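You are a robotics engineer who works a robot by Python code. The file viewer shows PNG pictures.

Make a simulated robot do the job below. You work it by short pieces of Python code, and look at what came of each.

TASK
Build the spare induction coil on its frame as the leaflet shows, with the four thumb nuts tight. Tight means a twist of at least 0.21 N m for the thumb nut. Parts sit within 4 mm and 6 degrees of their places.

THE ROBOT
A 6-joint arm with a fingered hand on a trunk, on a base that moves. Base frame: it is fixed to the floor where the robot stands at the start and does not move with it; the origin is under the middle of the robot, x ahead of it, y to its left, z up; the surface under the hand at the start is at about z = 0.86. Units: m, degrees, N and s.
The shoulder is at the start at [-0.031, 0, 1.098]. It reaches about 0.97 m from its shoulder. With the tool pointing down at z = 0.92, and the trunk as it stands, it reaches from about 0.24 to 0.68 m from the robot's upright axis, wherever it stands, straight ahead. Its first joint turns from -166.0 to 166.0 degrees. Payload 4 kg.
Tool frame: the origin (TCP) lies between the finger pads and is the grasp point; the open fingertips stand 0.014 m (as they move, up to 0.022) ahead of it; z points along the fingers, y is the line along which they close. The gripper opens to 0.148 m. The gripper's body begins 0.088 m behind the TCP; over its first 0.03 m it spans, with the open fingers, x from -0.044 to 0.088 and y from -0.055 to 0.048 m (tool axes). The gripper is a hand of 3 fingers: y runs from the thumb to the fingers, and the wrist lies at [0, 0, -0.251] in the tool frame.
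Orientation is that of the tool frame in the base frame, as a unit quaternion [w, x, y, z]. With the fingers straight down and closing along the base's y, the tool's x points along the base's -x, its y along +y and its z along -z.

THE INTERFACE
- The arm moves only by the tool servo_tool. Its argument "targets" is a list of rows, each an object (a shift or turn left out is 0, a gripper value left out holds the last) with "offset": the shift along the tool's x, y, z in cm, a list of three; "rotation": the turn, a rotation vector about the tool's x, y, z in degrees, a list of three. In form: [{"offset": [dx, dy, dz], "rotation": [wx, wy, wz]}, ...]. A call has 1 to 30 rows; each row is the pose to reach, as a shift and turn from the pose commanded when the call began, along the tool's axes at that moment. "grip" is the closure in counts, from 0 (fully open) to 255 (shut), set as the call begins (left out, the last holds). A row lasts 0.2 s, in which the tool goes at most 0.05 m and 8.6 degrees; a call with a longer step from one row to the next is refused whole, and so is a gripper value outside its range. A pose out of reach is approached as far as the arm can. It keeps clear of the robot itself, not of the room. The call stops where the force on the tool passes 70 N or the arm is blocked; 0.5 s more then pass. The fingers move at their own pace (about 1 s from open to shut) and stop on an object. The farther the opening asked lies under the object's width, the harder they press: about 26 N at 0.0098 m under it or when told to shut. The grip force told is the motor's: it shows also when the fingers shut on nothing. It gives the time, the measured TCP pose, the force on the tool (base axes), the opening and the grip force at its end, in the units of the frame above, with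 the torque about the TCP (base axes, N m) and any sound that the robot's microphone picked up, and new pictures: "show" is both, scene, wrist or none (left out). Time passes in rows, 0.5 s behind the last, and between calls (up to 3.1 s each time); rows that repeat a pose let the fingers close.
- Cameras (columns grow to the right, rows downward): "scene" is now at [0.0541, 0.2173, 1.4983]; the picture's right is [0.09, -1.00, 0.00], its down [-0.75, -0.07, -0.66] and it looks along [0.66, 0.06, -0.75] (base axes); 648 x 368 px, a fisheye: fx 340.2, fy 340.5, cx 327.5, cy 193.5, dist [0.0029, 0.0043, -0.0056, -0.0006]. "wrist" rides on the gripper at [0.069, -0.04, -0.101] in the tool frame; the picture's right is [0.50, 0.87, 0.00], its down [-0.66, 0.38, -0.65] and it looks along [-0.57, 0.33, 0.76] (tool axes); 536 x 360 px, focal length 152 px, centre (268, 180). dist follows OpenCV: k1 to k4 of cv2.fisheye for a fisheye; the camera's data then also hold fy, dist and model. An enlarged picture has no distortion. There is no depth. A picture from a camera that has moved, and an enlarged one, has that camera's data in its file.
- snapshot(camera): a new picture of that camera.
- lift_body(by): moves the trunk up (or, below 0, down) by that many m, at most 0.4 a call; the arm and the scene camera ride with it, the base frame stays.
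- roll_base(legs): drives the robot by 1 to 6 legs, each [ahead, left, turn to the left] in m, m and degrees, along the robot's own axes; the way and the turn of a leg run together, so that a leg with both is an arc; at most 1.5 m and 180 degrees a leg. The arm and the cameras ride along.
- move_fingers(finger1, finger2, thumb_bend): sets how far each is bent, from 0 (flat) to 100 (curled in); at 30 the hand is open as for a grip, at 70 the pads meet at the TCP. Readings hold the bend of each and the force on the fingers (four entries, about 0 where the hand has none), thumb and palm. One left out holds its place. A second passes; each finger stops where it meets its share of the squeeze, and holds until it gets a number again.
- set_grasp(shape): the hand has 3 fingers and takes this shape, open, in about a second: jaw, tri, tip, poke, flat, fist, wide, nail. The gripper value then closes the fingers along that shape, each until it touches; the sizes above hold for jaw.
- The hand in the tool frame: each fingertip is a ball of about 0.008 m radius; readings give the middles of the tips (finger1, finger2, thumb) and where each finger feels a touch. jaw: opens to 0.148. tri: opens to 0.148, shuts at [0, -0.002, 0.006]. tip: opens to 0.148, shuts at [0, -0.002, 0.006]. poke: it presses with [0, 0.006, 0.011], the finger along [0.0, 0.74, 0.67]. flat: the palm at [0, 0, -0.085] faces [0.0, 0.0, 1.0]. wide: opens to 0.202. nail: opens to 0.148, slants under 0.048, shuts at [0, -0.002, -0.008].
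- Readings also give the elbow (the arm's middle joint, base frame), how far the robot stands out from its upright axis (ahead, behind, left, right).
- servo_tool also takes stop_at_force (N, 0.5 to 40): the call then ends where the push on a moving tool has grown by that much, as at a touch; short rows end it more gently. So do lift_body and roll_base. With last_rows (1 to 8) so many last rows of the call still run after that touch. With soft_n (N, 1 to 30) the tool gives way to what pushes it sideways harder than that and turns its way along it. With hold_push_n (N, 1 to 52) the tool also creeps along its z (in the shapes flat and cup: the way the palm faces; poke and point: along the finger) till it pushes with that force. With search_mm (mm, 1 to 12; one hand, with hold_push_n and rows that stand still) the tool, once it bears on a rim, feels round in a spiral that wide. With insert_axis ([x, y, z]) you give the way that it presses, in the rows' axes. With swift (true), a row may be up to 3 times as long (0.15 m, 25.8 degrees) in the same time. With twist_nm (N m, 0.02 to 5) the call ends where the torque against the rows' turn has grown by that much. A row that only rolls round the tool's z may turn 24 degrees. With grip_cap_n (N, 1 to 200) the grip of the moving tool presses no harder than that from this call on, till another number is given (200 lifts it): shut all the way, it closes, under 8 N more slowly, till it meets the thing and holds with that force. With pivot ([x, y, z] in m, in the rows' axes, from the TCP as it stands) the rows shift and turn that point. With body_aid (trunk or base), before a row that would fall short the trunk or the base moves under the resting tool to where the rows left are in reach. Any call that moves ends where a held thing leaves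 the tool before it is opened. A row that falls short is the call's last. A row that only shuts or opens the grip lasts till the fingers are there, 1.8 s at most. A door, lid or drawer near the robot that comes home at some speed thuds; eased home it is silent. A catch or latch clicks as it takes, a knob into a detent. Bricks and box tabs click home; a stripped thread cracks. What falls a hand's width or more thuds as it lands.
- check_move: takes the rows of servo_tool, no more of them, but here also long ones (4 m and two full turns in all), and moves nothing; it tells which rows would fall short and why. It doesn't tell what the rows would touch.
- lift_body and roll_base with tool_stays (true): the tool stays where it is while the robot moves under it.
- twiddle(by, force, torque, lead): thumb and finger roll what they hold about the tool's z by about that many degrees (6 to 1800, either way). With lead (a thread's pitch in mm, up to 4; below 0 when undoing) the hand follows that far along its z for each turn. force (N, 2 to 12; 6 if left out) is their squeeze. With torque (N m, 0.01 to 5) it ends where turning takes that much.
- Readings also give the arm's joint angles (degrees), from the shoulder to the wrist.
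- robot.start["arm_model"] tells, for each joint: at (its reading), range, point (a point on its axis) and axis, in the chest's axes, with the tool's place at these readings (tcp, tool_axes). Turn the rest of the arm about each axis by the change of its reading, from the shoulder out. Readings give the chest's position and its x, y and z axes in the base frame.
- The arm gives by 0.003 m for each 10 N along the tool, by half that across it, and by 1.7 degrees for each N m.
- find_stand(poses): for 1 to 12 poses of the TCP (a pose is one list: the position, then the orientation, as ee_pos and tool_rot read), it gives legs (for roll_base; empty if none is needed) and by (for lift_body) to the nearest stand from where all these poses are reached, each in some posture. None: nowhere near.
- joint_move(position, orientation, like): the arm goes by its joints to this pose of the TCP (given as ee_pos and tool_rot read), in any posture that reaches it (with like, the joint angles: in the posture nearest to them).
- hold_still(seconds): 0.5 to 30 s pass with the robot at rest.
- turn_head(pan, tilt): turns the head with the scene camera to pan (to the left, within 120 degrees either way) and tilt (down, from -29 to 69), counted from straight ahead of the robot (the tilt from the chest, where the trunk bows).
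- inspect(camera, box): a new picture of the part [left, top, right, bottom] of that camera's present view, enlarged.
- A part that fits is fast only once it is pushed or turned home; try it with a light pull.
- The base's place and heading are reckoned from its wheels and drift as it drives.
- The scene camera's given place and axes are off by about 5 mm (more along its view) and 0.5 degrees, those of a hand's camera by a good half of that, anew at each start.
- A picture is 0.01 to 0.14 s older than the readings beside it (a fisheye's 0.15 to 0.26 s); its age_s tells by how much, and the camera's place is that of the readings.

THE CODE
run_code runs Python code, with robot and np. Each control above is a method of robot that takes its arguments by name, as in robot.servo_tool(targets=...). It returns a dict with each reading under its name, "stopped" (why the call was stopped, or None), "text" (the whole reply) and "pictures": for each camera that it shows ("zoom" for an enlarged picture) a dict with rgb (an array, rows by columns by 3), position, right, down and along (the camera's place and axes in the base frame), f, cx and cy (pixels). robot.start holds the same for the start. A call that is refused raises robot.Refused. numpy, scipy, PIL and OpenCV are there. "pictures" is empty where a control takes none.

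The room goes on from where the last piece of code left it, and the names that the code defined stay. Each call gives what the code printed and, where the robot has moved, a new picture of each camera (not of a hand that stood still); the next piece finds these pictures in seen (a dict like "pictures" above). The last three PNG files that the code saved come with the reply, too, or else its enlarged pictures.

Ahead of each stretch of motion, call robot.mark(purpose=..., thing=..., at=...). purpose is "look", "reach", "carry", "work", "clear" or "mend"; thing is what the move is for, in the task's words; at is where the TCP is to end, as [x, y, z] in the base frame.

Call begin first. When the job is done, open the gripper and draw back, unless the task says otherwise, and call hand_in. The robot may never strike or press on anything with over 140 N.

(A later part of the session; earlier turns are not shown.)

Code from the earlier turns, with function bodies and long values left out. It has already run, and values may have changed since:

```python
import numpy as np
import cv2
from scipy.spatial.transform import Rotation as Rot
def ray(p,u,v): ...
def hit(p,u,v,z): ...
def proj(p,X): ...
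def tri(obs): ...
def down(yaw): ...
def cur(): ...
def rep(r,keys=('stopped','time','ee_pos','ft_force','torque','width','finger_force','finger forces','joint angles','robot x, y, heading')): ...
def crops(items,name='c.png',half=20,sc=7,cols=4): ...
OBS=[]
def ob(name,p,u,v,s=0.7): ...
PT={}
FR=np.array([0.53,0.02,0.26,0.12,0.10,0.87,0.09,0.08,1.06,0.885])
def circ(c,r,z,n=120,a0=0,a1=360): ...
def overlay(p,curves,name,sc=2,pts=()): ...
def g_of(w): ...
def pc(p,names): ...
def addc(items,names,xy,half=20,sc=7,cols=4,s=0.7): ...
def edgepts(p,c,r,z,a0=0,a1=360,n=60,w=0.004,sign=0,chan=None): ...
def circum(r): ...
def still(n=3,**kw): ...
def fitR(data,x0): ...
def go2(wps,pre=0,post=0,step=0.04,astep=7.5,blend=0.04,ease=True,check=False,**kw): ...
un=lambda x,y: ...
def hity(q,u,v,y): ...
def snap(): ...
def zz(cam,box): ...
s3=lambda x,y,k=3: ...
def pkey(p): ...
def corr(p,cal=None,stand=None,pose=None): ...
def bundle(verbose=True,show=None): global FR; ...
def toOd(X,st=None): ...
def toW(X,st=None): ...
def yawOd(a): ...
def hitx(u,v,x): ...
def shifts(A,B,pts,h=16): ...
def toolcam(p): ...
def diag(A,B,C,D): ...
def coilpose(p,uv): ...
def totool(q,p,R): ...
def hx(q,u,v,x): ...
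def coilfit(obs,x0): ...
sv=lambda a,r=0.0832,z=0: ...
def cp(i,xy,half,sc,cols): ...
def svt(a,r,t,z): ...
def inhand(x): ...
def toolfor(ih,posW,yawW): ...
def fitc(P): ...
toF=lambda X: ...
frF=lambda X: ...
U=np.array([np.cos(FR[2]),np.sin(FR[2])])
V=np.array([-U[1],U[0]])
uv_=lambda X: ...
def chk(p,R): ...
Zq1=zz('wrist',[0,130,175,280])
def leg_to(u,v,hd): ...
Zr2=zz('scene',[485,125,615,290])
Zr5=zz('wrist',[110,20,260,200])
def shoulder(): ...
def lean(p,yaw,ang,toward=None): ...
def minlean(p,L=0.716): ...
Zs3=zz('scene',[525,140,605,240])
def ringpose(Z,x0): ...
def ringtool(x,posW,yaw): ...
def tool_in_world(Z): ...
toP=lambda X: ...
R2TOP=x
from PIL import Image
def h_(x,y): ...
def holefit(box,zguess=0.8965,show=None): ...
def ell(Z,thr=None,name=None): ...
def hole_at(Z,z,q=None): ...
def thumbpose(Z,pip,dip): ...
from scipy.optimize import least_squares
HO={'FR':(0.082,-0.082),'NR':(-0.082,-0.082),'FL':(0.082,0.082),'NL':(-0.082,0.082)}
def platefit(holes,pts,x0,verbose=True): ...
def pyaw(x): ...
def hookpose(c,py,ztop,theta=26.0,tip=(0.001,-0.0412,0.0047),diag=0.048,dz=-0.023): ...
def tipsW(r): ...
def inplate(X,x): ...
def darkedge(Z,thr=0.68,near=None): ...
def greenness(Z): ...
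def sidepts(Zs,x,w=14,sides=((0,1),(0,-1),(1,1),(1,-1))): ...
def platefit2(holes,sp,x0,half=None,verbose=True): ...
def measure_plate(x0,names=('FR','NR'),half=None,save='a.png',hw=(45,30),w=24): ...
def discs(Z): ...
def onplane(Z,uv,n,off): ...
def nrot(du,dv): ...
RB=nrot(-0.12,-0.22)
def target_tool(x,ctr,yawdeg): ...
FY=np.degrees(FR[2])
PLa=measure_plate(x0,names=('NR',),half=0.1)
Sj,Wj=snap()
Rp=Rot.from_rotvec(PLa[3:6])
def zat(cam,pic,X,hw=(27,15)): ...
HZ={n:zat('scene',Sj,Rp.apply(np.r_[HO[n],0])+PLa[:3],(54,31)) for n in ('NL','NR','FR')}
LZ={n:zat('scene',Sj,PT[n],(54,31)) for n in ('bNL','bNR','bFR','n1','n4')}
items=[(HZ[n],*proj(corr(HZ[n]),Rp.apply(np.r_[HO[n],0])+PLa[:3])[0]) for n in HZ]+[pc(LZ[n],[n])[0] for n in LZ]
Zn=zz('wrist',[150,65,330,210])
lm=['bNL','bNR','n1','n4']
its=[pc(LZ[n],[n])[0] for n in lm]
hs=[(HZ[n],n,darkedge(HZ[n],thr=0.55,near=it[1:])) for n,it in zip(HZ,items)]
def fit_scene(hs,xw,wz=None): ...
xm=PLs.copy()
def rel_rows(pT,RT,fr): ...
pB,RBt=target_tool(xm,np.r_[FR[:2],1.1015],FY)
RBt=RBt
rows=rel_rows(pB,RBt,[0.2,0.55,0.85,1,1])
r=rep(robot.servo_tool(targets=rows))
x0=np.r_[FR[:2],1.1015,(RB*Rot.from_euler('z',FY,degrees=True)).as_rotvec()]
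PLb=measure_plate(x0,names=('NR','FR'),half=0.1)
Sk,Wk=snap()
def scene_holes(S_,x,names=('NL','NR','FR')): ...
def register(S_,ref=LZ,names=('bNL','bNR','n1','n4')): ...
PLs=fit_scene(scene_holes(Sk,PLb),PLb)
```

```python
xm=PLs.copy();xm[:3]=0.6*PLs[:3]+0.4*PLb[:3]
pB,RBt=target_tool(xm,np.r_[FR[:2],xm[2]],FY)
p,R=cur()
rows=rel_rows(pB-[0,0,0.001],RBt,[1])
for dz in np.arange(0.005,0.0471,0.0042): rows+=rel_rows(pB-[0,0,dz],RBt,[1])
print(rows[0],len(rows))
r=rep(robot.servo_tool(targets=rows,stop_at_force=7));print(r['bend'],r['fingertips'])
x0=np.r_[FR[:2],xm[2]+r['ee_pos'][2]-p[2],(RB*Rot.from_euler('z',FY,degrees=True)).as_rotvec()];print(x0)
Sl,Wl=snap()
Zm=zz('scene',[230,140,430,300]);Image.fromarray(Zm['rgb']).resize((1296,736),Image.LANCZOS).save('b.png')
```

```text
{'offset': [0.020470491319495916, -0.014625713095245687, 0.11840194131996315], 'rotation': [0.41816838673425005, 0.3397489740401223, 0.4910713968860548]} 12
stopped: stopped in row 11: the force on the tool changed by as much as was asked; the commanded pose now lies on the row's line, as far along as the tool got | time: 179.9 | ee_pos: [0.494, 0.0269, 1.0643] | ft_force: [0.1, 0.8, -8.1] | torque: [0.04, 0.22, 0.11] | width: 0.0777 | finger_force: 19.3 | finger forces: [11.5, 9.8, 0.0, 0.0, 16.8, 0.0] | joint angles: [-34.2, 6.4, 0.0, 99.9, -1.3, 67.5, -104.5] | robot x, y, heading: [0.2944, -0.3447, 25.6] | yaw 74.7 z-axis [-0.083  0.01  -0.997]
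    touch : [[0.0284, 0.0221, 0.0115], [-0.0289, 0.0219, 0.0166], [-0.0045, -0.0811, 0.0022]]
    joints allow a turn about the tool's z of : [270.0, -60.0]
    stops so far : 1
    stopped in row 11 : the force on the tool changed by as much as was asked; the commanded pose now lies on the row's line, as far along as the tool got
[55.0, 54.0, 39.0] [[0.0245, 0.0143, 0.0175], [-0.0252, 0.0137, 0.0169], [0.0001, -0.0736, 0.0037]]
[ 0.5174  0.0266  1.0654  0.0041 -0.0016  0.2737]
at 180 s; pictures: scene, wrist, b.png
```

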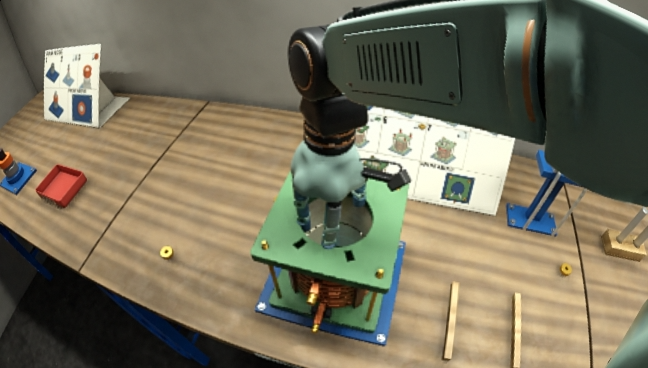

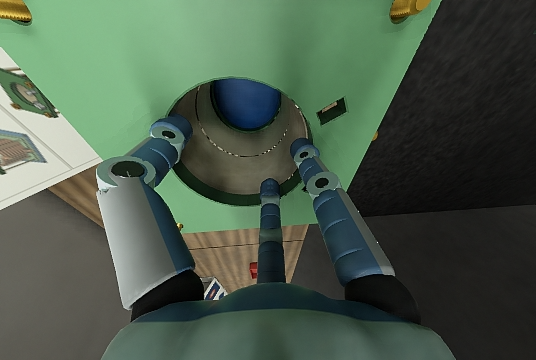

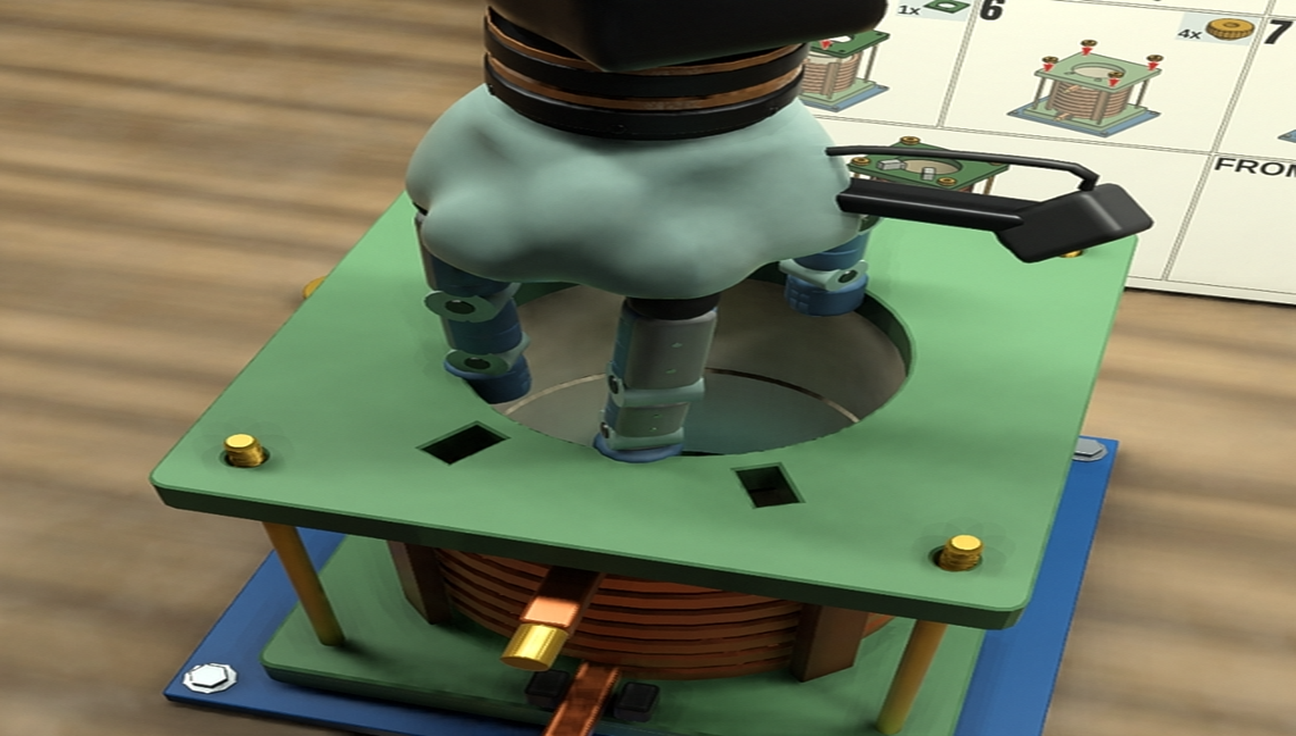

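```python
p,R=cur()
rows=rel_rows(p-[0,0,0.0035],R,[0.5,1,1,1])
r=rep(robot.servo_tool(targets=rows));print(r['bend'],r['fingertips'])
PLc=measure_plate(x0-np.r_[0,0,0.002,0,0,0],names=(),half=0.1) if False else None
if r['ft_force'][2]>-4:
    robot.mark(purpose='clear',thing='top plate',at=[0.51,0.02,1.12])
    r=rep(robot.set_grasp(shape='flat'));print(r['bend'],r['fingertips'])
```

```text
stopped: None | time: 180.7 | ee_pos: [0.4941, 0.0269, 1.0642] | ft_force: [-0.4, -0.5, -1.0] | torque: [-0.02, 0.23, 0.04] | width: 0.0778 | finger_force: 19.5 | finger forces: [11.3, 10.2, 0.0, 0.0, 17.4, 0.0] | joint angles: [-34.2, 6.5, 0.0, 99.8, -1.3, 67.5, -104.5] | robot x, y, heading: [0.2944, -0.3447, 25.6] | yaw 74.7 z-axis [-0.083  0.01  -0.997]
    mean force : [0.12, -0.2, -0.7]
    touch : [[0.029, 0.0221, 0.0115], [-0.0287, 0.0219, 0.0164], [-0.0037, -0.0812, 0.0019]]
    joints allow a turn about the tool's z of : [270.0, -60.0]
    stops so far : 1
[55.0, 54.0, 39.0] [[0.0245, 0.0143, 0.0175], [-0.0252, 0.0137, 0.0169], [0.0001, -0.0736, 0.0037]]
stopped: None | time: 181.6 | ee_pos: [0.4933, 0.0262, 1.0604] | ft_force: [1.0, -0.2, -1.4] | torque: [0.0, 0.0, 0.03] | width: 0.0 | finger_force: 0.1 | finger forces: [0.1, 0.0, 0.1, 0.0, 0.1, 0.1] | joint angles: [-34.2, 6.6, 0.0, 100.1, -1.3, 67.0, -104.5] | robot x, y, heading: [0.2944, -0.3447, 25.6] | yaw 74.7 z-axis [-0.083  0.01  -0.997]
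    stops so far : 1
[60.0, 62.0, 77.0] [[0.0119, 0.0118, 0.0156], [-0.0098, 0.0063, 0.0139], [0.0002, 0.0291, -0.0066]]
at 182 s; pictures: scene, wrist
```

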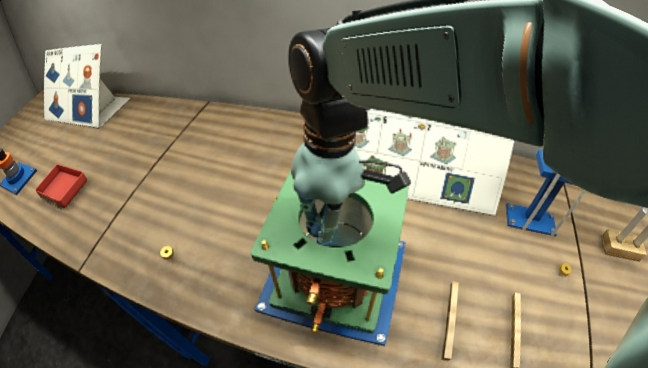

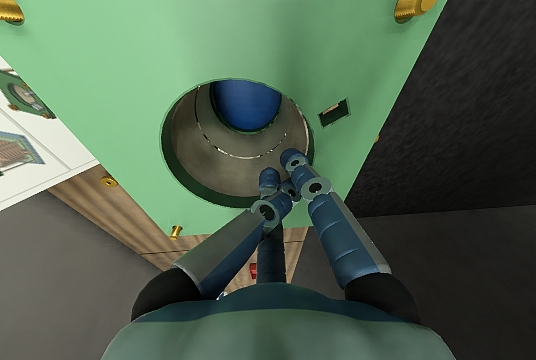

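```python
Sm,Wm=snap()
Zs=[zz('wrist',[l,t,l+180,t+121]) for t in (0,121) for l in (0,178,356)]+[zz('wrist',[l,200,l+180,321]) for l in (88,268)]
x0=np.r_[FR[:2],1.063,(RB*Rot.from_euler('z',FY,degrees=True)).as_rotvec()]
x=platefit2([],sidepts(Zs,x0,24),x0,0.1,False);sp=sidepts(Zs,x,8);PLd=platefit2([],sp,x,0.1)
Za=zz('scene',[235,215,420,345]);Image.fromarray(Za['rgb']).resize((1296,910),Image.LANCZOS).save('a.png')
Zb=zz('wrist',[150,65,330,215]);Image.fromarray(Zb['rgb']).resize((1072,893),Image.LANCZOS).save('b.png')
Zc=zz('scene',[490,135,620,290]);print(Zc['rgb'].shape);Image.fromarray(Zc['rgb']).resize((Zc['rgb'].shape[1]*2,Zc['rgb'].shape[0]*2),Image.LANCZOS).save('c.png')
```

```text
plate c [0.5172 0.0263 1.0658] yaw 15.59 normal(u,v) deg [-0.07 -0.32] half 0.1000 med 0.032 n [49, 30, 36, 0]
  in tool [ -1.1 -26.   -7.6] tilt in tool [1.03 4.62]  corners z [1.0654, 1.0652, 1.0664, 1.0661]
(648, 648, 3)
at 182 s; pictures: a.png, b.png, c.png
```

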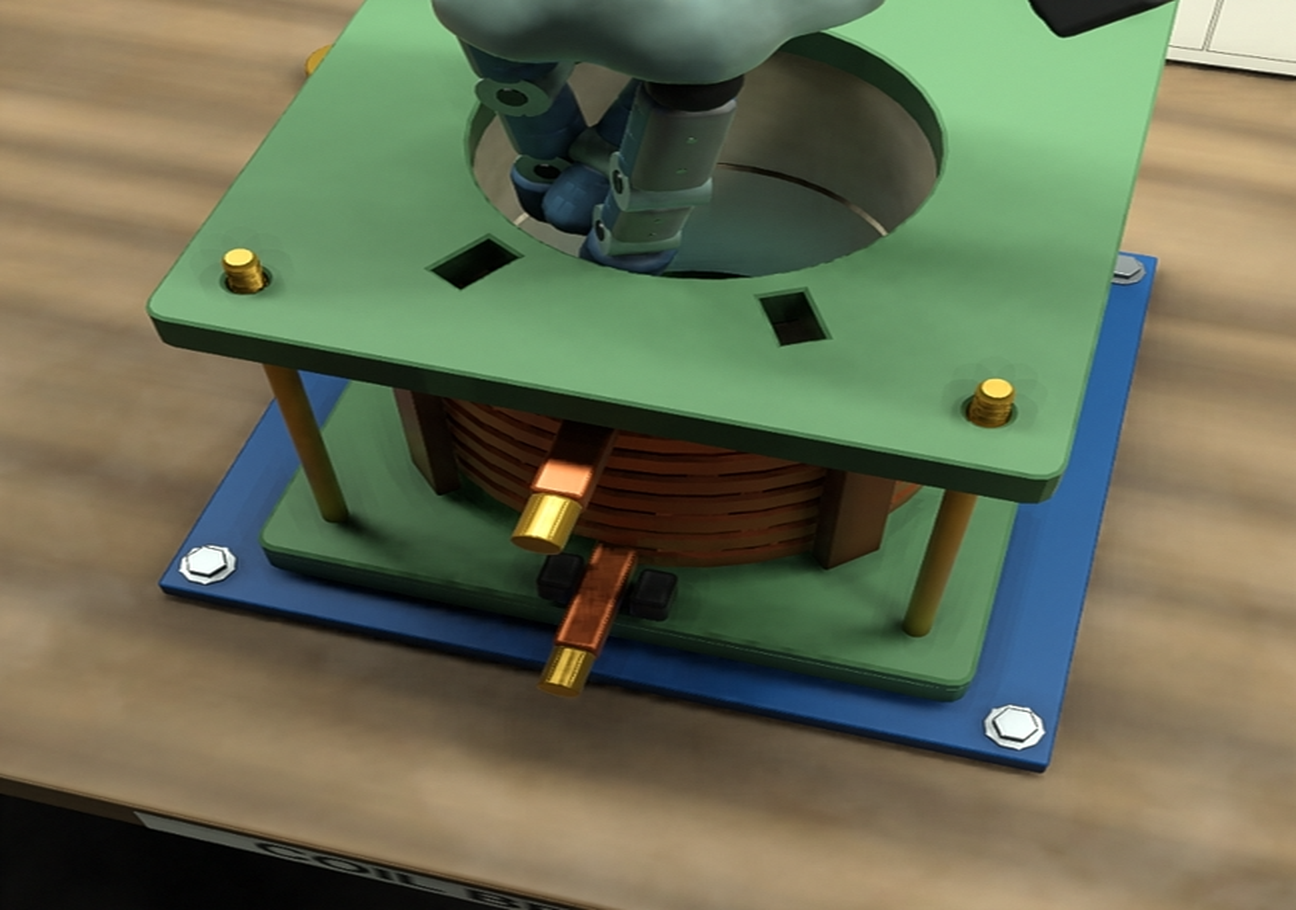

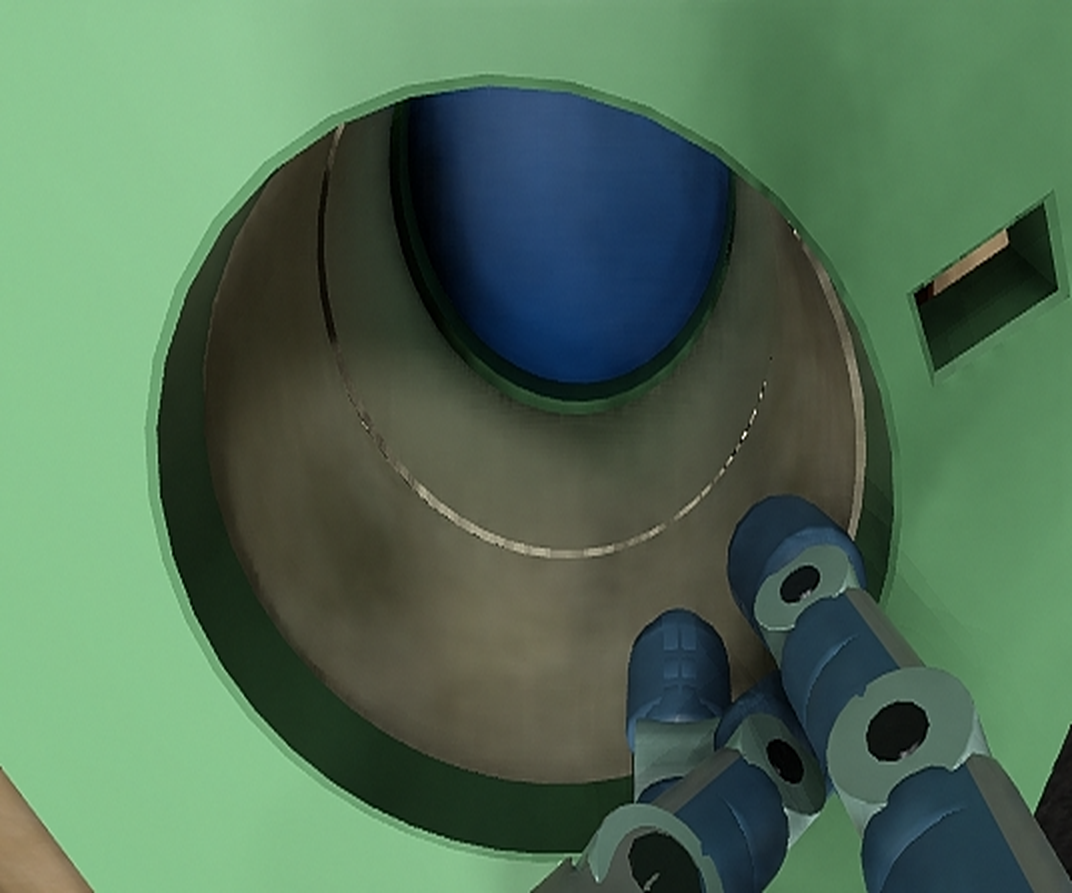

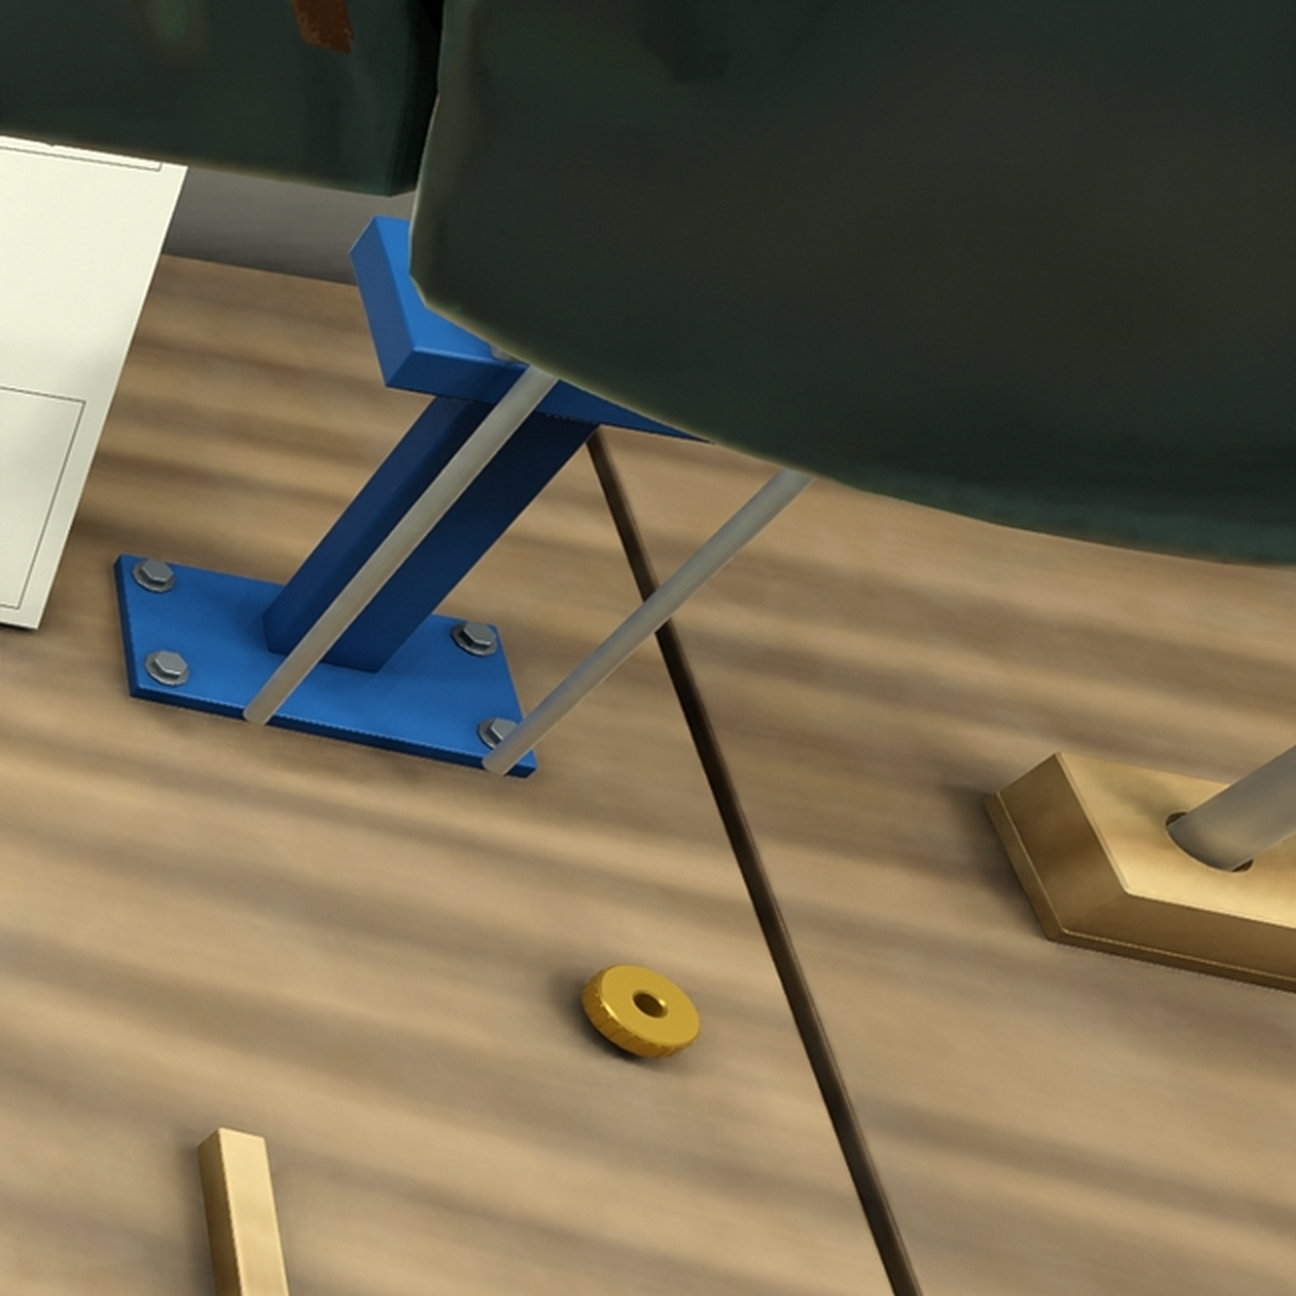

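```python
Rd=Rot.from_rotvec(PLd[3:6])
def wall_z(q,u,v,rad=0.0557):
    o=Rd.inv().apply(q['position']-PLd[:3]);d=Rd.inv().apply(ray(q,u,v))
    a=d[:2]@d[:2];b=o[:2]@d[:2];c=o[:2]@o[:2]-rad**2;t=(-b+np.sqrt(b*b-a*c))/a;return (o+d*t)
q=corr(Zb);sx=Zb['rgb'].shape[1]/1072;sy=Zb['rgb'].shape[0]/893
for xy in [(560,853),(560,783),(160,480),(207,440),(290,760),(330,700)]:
    print(xy,(wall_z(q,(xy[0]+.5)*sx-.5,(xy[1]+.5)*sy-.5)*1000).round(1))
q=corr(Za);sx=Za['rgb'].shape[1]/1296;sy=Za['rgb'].shape[0]/910
def face(u,v):
    o=Rd.inv().apply(q['position']-PLd[:3]);d=Rd.inv().apply(ray(q,(u+.5)*sx-.5,(v+.5)*sy-.5));return o+d*(-0.1-o[0])/d[0]
for xy in [(600,396),(600,427),(1040,474),(1036,502),(170,320),(178,348)]: print(xy,(face(*xy)*1000).round(1))
Zt=zz('scene',[350,255,410,300]);Image.fromarray(Zt['rgb']).resize((1296,1296*Zt['rgb'].shape[0]//Zt['rgb'].shape[1]),Image.LANCZOS).save('a.png')
for k in ['Zq1','Zs2','Zs3','Zr2','Zr5']:
    print(k,k in globals() and globals()[k]['rgb'].shape)
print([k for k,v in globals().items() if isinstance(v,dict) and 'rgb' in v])
```

```text
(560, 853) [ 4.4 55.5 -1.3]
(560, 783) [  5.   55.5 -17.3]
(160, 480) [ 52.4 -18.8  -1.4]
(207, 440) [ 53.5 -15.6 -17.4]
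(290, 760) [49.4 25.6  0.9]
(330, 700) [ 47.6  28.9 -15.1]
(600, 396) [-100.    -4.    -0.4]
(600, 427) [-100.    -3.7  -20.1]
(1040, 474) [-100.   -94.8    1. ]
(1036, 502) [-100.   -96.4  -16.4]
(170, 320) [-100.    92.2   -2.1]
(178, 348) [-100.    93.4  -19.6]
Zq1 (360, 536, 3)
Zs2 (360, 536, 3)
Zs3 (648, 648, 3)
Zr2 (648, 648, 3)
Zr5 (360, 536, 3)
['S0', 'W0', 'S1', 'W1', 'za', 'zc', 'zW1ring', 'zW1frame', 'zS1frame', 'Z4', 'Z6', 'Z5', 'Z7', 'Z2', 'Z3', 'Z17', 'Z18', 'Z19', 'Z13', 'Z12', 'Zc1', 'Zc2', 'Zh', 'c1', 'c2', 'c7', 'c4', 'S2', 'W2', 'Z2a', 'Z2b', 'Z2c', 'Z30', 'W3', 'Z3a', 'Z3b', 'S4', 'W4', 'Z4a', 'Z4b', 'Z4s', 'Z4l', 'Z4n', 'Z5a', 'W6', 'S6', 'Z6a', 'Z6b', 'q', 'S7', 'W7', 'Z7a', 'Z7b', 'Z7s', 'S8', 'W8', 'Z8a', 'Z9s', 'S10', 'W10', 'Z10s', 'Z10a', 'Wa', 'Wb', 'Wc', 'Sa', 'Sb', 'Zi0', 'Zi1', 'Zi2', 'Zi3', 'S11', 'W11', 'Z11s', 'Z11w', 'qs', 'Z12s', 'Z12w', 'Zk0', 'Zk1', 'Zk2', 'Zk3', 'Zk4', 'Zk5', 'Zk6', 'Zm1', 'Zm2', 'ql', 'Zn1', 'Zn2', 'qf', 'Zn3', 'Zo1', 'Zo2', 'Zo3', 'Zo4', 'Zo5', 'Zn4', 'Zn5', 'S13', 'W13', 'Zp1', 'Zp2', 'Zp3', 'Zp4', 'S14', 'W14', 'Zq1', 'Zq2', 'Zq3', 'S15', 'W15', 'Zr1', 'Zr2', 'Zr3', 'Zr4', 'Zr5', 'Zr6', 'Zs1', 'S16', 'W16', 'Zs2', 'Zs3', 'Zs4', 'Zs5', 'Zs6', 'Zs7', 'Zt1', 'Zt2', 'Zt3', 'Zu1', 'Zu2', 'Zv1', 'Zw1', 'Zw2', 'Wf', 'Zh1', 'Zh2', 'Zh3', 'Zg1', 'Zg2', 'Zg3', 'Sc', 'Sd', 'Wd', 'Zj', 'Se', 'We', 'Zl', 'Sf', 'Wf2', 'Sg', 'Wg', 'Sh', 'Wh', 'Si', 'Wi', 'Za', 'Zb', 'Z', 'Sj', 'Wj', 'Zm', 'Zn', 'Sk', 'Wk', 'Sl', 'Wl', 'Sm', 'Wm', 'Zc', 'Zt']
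at 182 s; pictures: a.png
```

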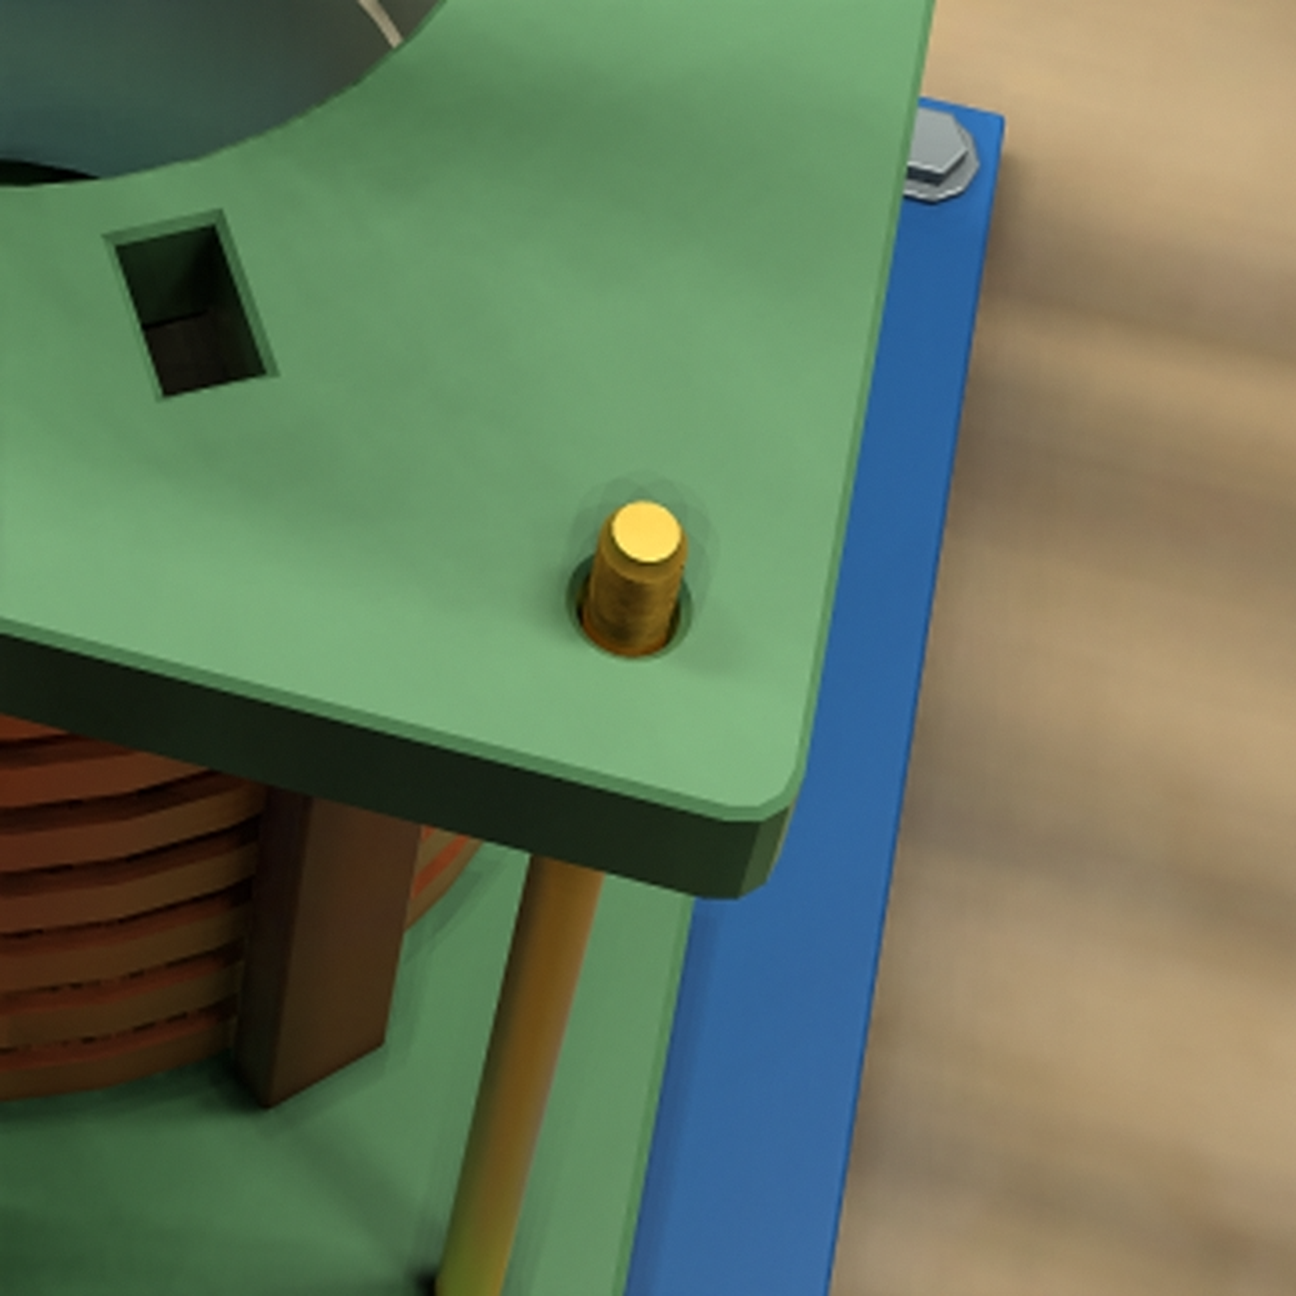

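```python
q=corr(Zt);a=cv2.GaussianBlur(np.array(Zt['rgb'],np.float32),(0,0),0.7)
for x in (150,230,280,340):
    col=a[:,x];y0=int((632+(x*2)*0.255)/2)
    g=col[:,1];d=np.diff(g);yt=y0-8+np.argmin(d[y0-8:y0+12])+0.5
    dd=np.abs(np.diff(col,axis=0)).sum(1);yb=int(yt)+25+np.argmax(dd[int(yt)+25:int(yt)+55])+0.5
    o=Rd.inv().apply(q['position']-PLd[:3]);d1=Rd.inv().apply(ray(q,x,yt));P1=o+d1*(-0.001-o[2])/d1[2]
    d2=Rd.inv().apply(ray(q,x,yb));P2=o+d2*(P1[0]-o[0])/d2[0];print(x,yt,yb,(P1*1e3).round(1),(P2*1e3).round(1))
ims=[Image.fromarray(np.array(globals()[k]['rgb'],np.uint8)) for k in ['Zq1','Zs2','Zr5','Zs3','Zr2']]
out=Image.new('RGB',(1608,1008))
for i,im in enumerate(ims[:3]): out.paste(im,(536*i,0))
for i,im in enumerate(ims[3:]): out.paste(im,(648*i,360))
out.save('a.png')
ks=['Z2','Z3','Z4','Z5','Z6','Z7','Z12','Z13','Z17','Z18','Z19','za']
out=Image.new('RGB',(1600,1200))
for i,k in enumerate(ks):
    im=Image.fromarray(np.array(globals()[k]['rgb'],np.uint8));im.thumbnail((400,400));out.paste(im,(400*(i%4),400*(i//4)))
out.save('b.png')
```

```text
150 354.5 395.5 [-100.8  -55.    -1. ] [-100.8  -56.1  -16.9]
230 375.5 416.5 [-100.8  -69.7   -1. ] [-100.8  -71.2  -16.8]
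280 388.5 429.5 [-100.8  -78.8   -1. ] [-100.8  -80.5  -16.8]
340 404.5 445.5 [-100.9  -89.6   -1. ] [-100.9  -91.6  -16.7]
at 182 s; pictures: a.png, b.png
```

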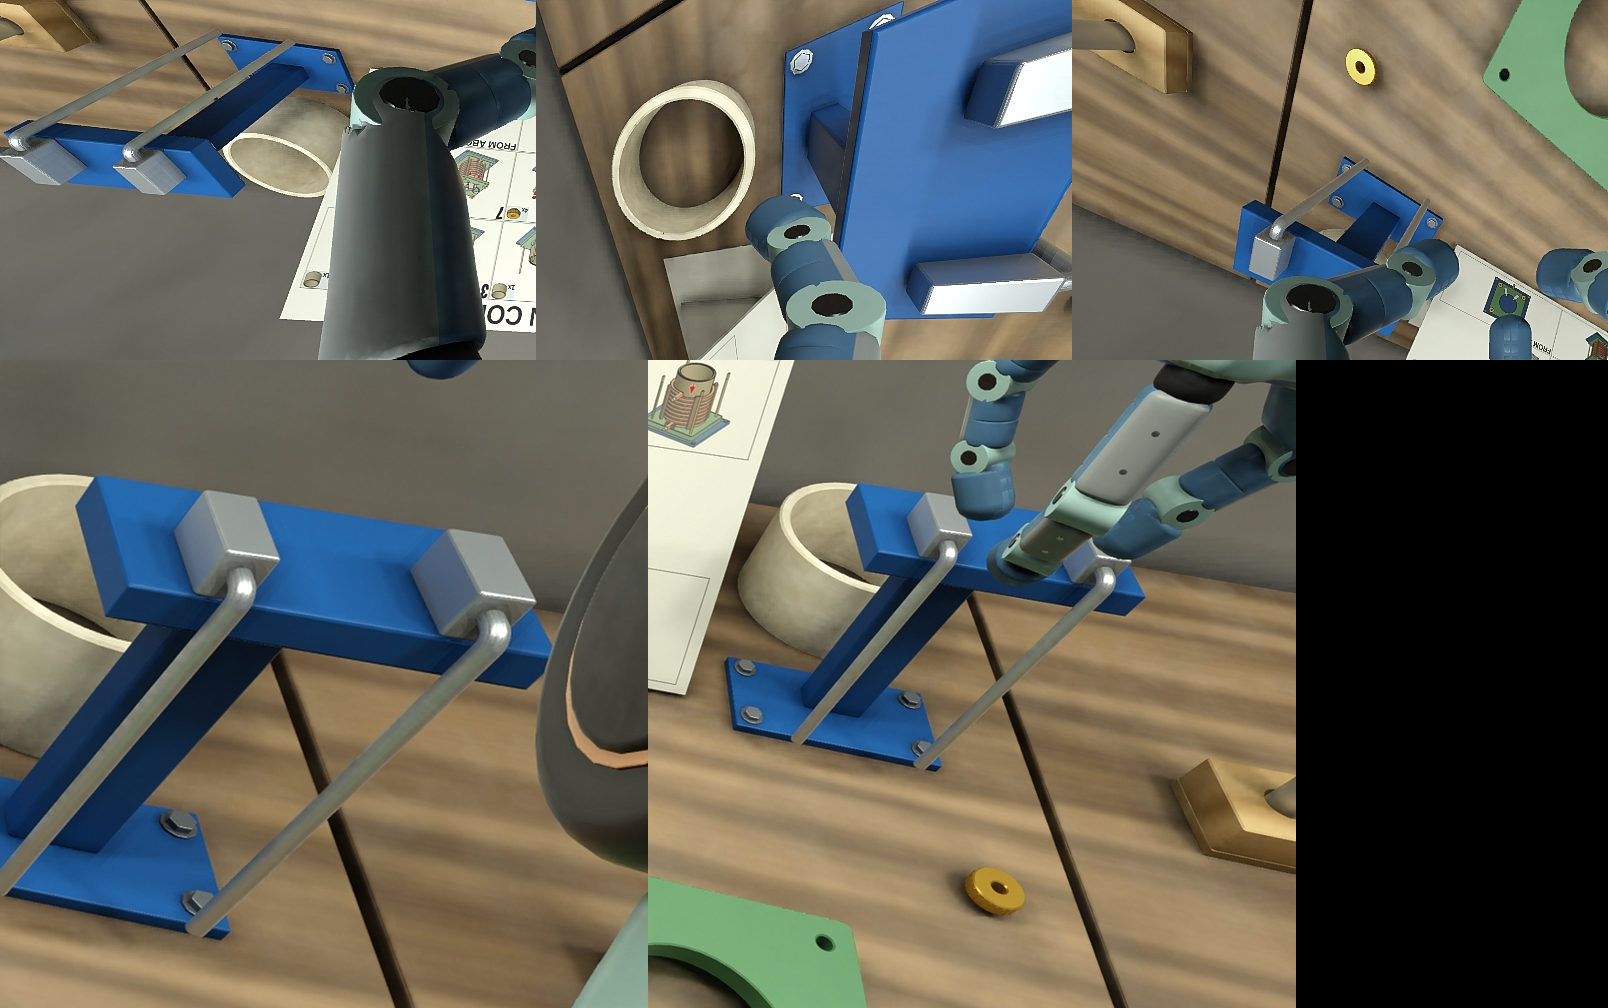

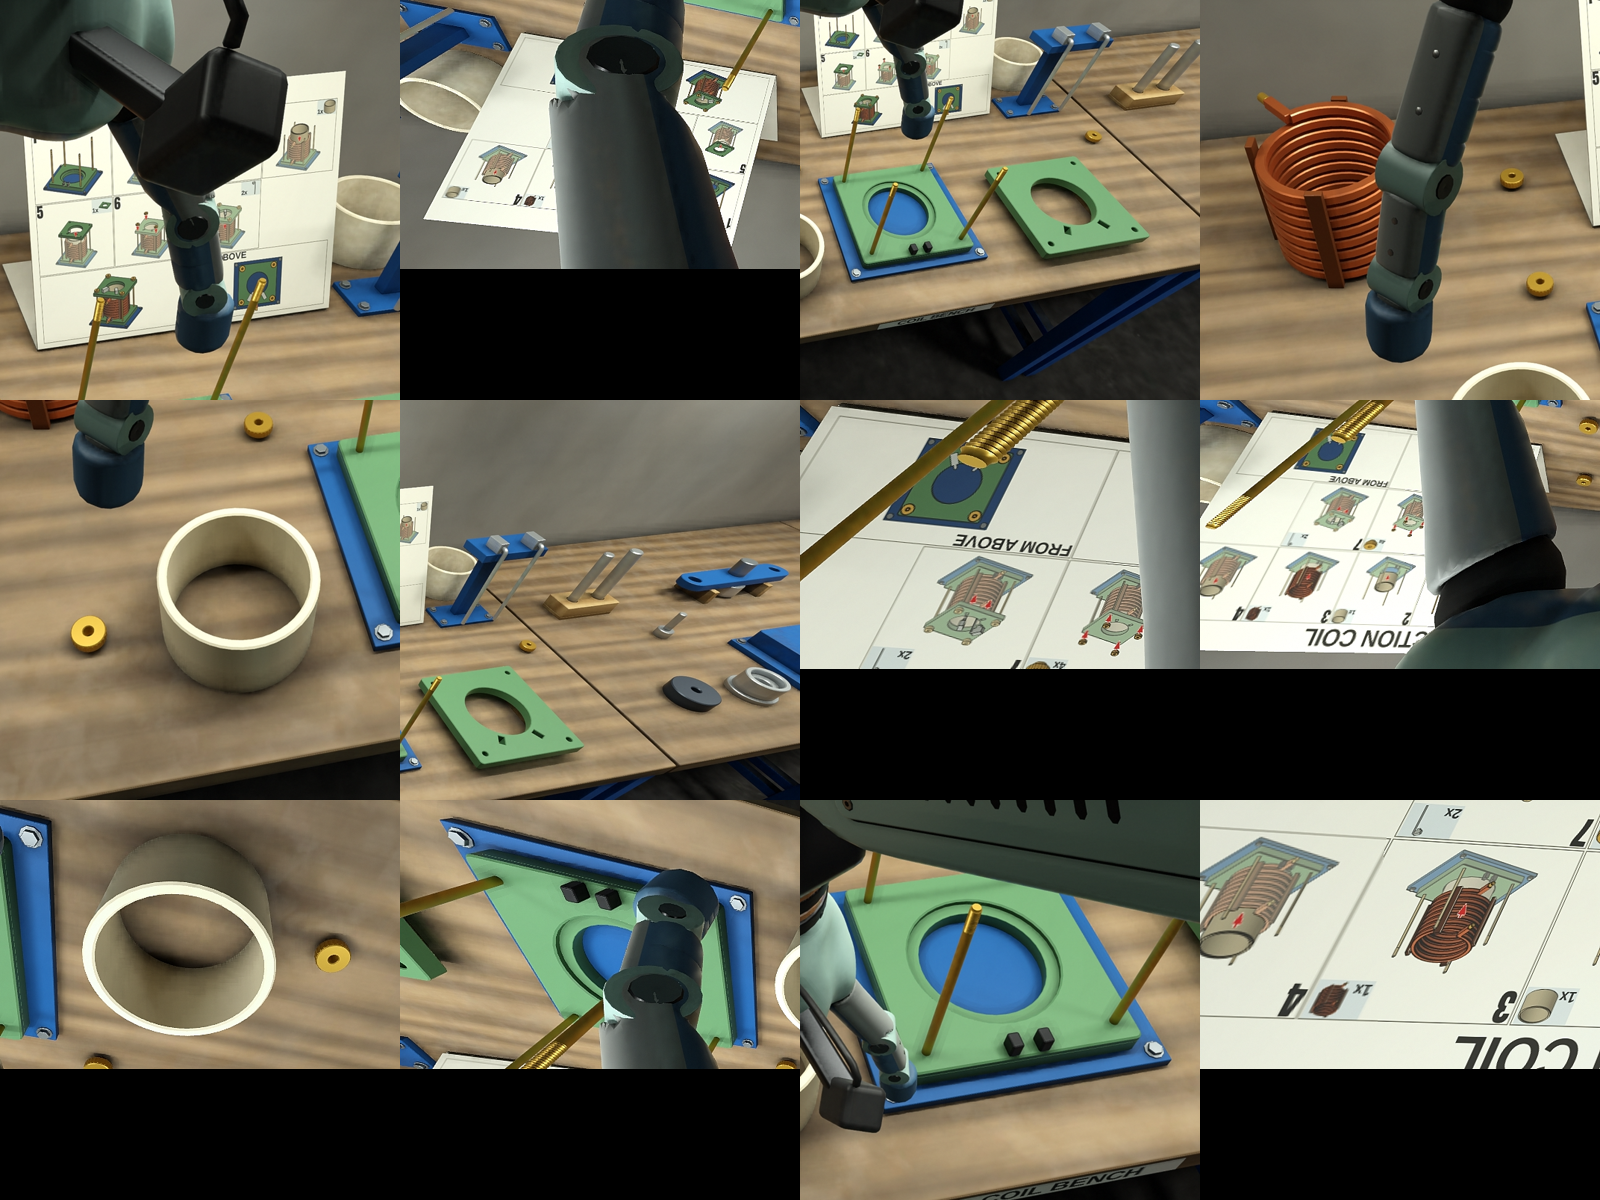

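```python
T_=lambda o:(lambda X,e:print(np.round(uv_(X),4),round(X[2],4),np.round(np.array(e)*1e3,1)) or X)(*tri([(corr(p),u,v) for p,u,v in o]))
print('right wire tip');wR=T_([(Zs3,194,931-360),(Zr2,920-648,765-360),(Zq1,218,34),(Zr5,1366-1072,161),(Zc,493/2,767/2)])
print('left wire tip');wL=T_([(Zr2,797-648,740-360),(Zq1,291,42),(Zc,255/2,717/2)])
print('right bend');bR=T_([(Zs3,494,628-360),(Zr2,1105-648,577-360),(Zq1,17,140),(Zr5,1277-1072,230)])
print('left bend');bL=T_([(Zs3,240,585-360),(Zr2,947-648,550-360),(Zq1,131,153)])
# nut size from the head camera
Zn4_=LZ['n4'];q=corr(Zn4_);u0,v0=pc(Zn4_,['n4'])[0][1:]
Zn1_=LZ['n1'];q1=corr(Zn1_);u1,v1=pc(Zn1_,['n1'])[0][1:]
h=lambda x,y,z:hit(q1,u1+(x-750)/3,v1+(y-450)/3,z)
print('top face dia',np.linalg.norm(h(645,490,.879)-h(845,405,.879)))
Zrod=zz('wrist',[385,0,445,40]);Image.fromarray(Zrod['rgb']).resize((1072,720),Image.LANCZOS).save('a.png')
Image.fromarray(zz('scene',[150,238,184,268])['rgb']).save('b.png')
```

```text
right wire tip
[ 0.7108 -0.5932  0.8908] 0.8908 [1.6 0.3 4.  0.9 1.5]
left wire tip
[ 0.7121 -0.5147  0.8892] 0.8892 [0.4 1.6 1.2]
right bend
[ 0.7124 -0.5913  1.0767] 1.0767 [0.7 0.8 0.6 0.7]
left bend
[ 0.7122 -0.5104  1.0773] 1.0773 [0.8 0.3 0.5]
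top face dia 0.028780679735765903
at 182 s; pictures: a.png, b.png
```

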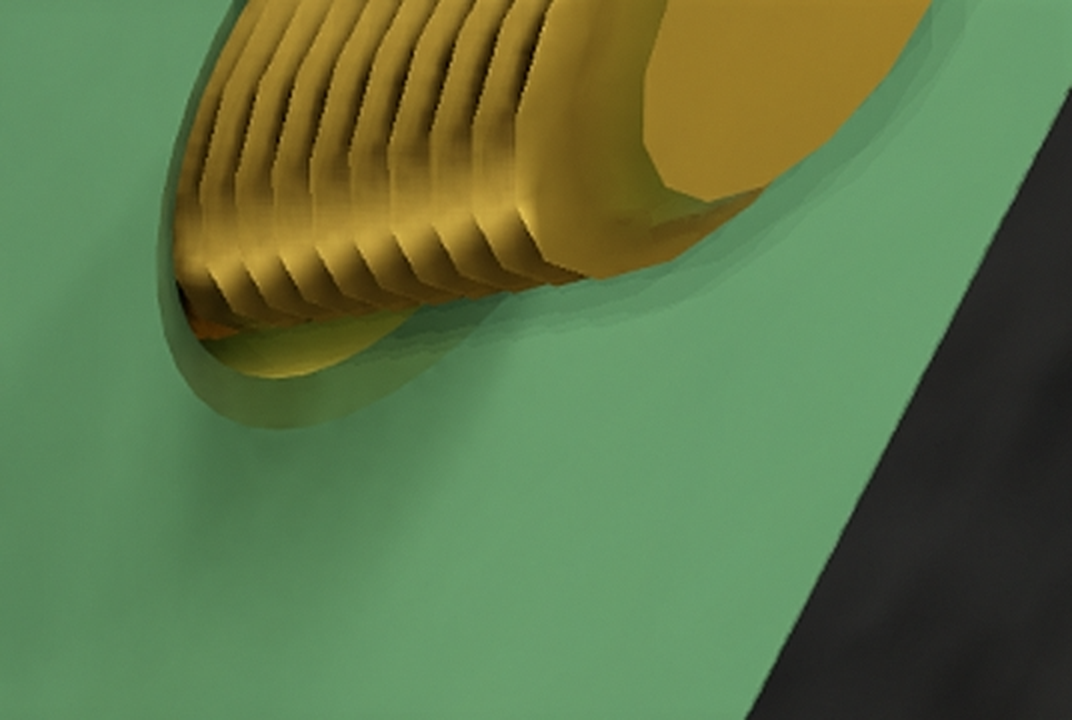

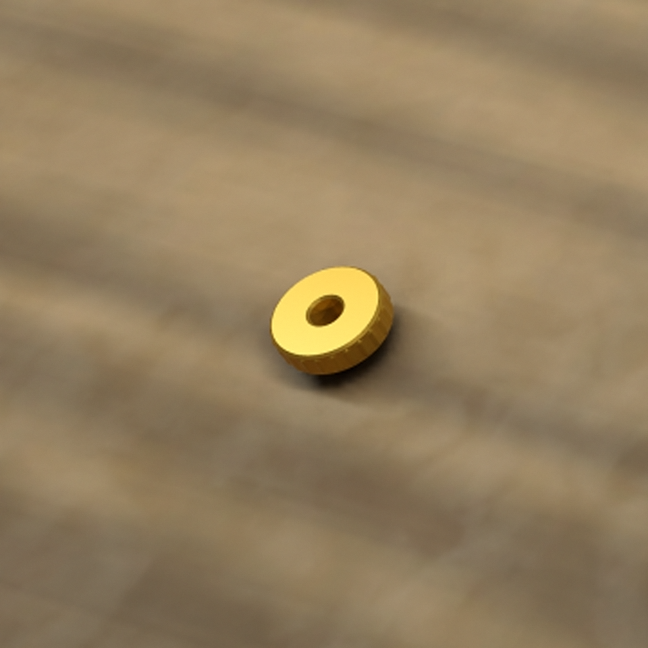

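```python
q=corr(Zrod)
def cyl(u,v,c,rad):
    o=q['position'].copy();o[:2]-=c[:2];d=ray(q,u,v);a=d[:2]@d[:2];b=o[:2]@d[:2];cc=o[:2]@o[:2]-rad**2
    t=(-b-np.sqrt(max(b*b-a*cc,0)))/a;return o[2]+d[2]*t
zs=[cyl(x/2-.25,y/2-.25,PT['tNR'],0.004) for x,y in [(516,130),(473,136),(431,143),(390,150),(350,160),(311,167),(274,175),(237,182),(202,190)]]
print('crest spacing mm',(np.diff(zs)*1e3).round(2),np.mean(np.diff(zs))*1e3)
robot.mark(purpose='clear',thing='top plate',at=[0.50,0.01,1.125])
p,R=cur()
Rn=down(yawOd(-51))
r=go2([(p+[0.004,-0.002,0.035],R),(p+[0.012,-0.025,0.068],down(62))],step=0.03,blend=0.02)
r=rep(robot.set_grasp(shape='tip'));print(r['bend'],r['fingertips'])
N4=toOd(PT['n4']);print(N4,uv_(PT['n4']))
Uo=np.r_[U[:2],0];Vo=np.r_[V[:2],0]
A=np.r_[N4[:2],0.925]
p,R=cur()
wps=[(np.r_[(N4-0.05*Uo+0.17*Vo)[:2],1.125],down(-15)),(np.r_[(N4-0.025*Uo)[:2],1.02],Rn),(A,Rn)]
go2(wps,check=True)
```

```text
crest spacing mm [-1.26 -1.26 -1.27 -1.27 -1.28 -1.24 -1.28 -1.24] -1.2631062005643567
stopped: stopped in row 1: the held thing left the tool; the commanded pose is now the measured one | time: 182.3 | ee_pos: [0.4932, 0.0262, 1.0602] | ft_force: [-0.4, -0.6, 0.4] | torque: [0.05, -0.02, -0.02] | width: 0.1421 | finger_force: 0.2 | finger forces: [0.0, 0.1, 0.0, 0.0, 0.0, 0.0] | joint angles: [-34.2, 6.6, 0.0, 100.2, -1.3, 67.0, -104.5] | robot x, y, heading: [0.2944, -0.3447, 25.6] | yaw 74.7 z-axis [-0.083  0.01  -0.997]
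    joints allow a turn about the tool's z of : [270.0, -60.0]
    stops so far : 1
    stopped in row 1 : the held thing left the tool; the commanded pose is now the measured one
stopped: None | time: 183.2 | ee_pos: [0.5008, 0.0249, 1.0619] | ft_force: [18.3, -3.6, 1.3] | torque: [-0.1, 0.25, 0.0] | width: 0.0702 | finger_force: 0.1 | finger forces: [22.3, 22.8, 0.1, 0.0, 7.6, 0.1] | joint angles: [-33.8, 6.9, 0.0, 99.4, -1.6, 67.6, -104.8] | robot x, y, heading: [0.2947, -0.3448, 25.6] | yaw 74.7 z-axis [-0.079  0.005 -0.997]
    touch : [[0.0392, 0.0213, 0.0042], [-0.0389, 0.0215, 0.0037], [0.0004, -0.0732, -0.0032]]
    stops so far : 1
[54.0, 51.0, 31.0] [[0.0306, 0.0137, 0.0132], [-0.0332, 0.0164, 0.0168], [-0.0003, -0.0677, 0.0108]]
[ 0.7774 -0.4447  0.8792] [ 0.6307 -0.6305  0.8792]
21 every row is in reach
fingertips at the last pose, as now bent (base frame): [[0.763, -0.41, 0.909], [0.801, -0.457, 0.907], [0.719, -0.484, 0.91]]
at 183 s; pictures: scene, wrist
```

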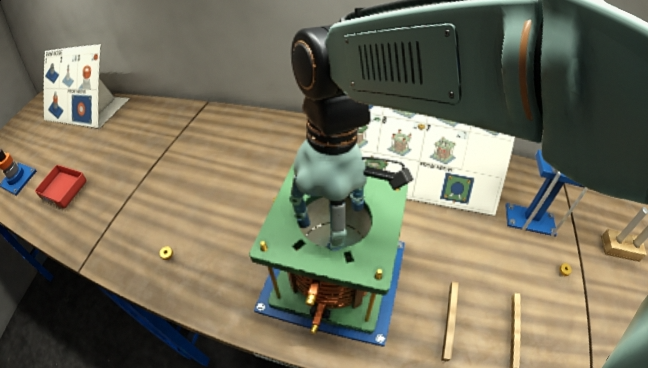

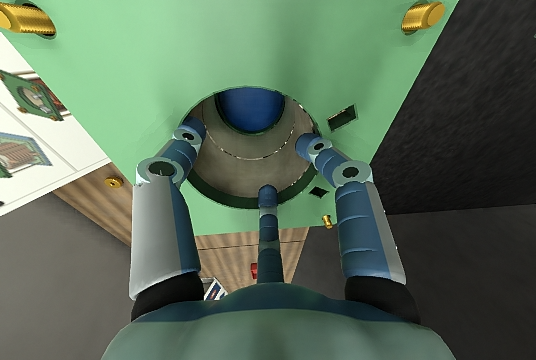

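```python
class Stop(Exception): pass
def go(wps,allow=(),**kw):
    """go2 that carries on after a let-go report and raises on any other stop"""
    for k in range(3):
        r=go2(wps,**kw)
        s=r['stopped']
        if not s or any(a in s for a in allow): return r
        if 'held thing left' in s and kw.get('empty',True) and int(s.split('row ')[1].split(':')[0])<=3: continue
        raise Stop(s)
    raise Stop(s)
robot.mark(purpose='mend',thing='top plate',at=[0.507,0.0,1.125])
r=still(3,grip=205);print(r['bend'],r['fingertips'])
```

```text
stopped: None | time: 184.6 | ee_pos: [0.4939, 0.0258, 1.0593] | ft_force: [-0.3, 0.3, 0.2] | torque: [0.01, -0.01, -0.03] | width: 0.0414 | finger_force: 0.1 | finger forces: [0.1, 0.1, 0.1, 0.0, 0.1, 0.1] | joint angles: [-34.2, 6.6, 0.0, 100.2, -1.3, 67.0, -104.5] | robot x, y, heading: [0.2944, -0.3447, 25.6] | yaw 74.7 z-axis [-0.082  0.008 -0.997]
    mean force : [6.67, -1.36, 2.88]
    joints allow a turn about the tool's z of : [270.0, -60.0]
    stops so far : 1
[62.0, 62.0, 55.0] [[0.02, 0.011, 0.006], [-0.0203, 0.0107, 0.0063], [0.0, -0.0367, 0.0052]]
at 185 s; pictures: scene, wrist
```

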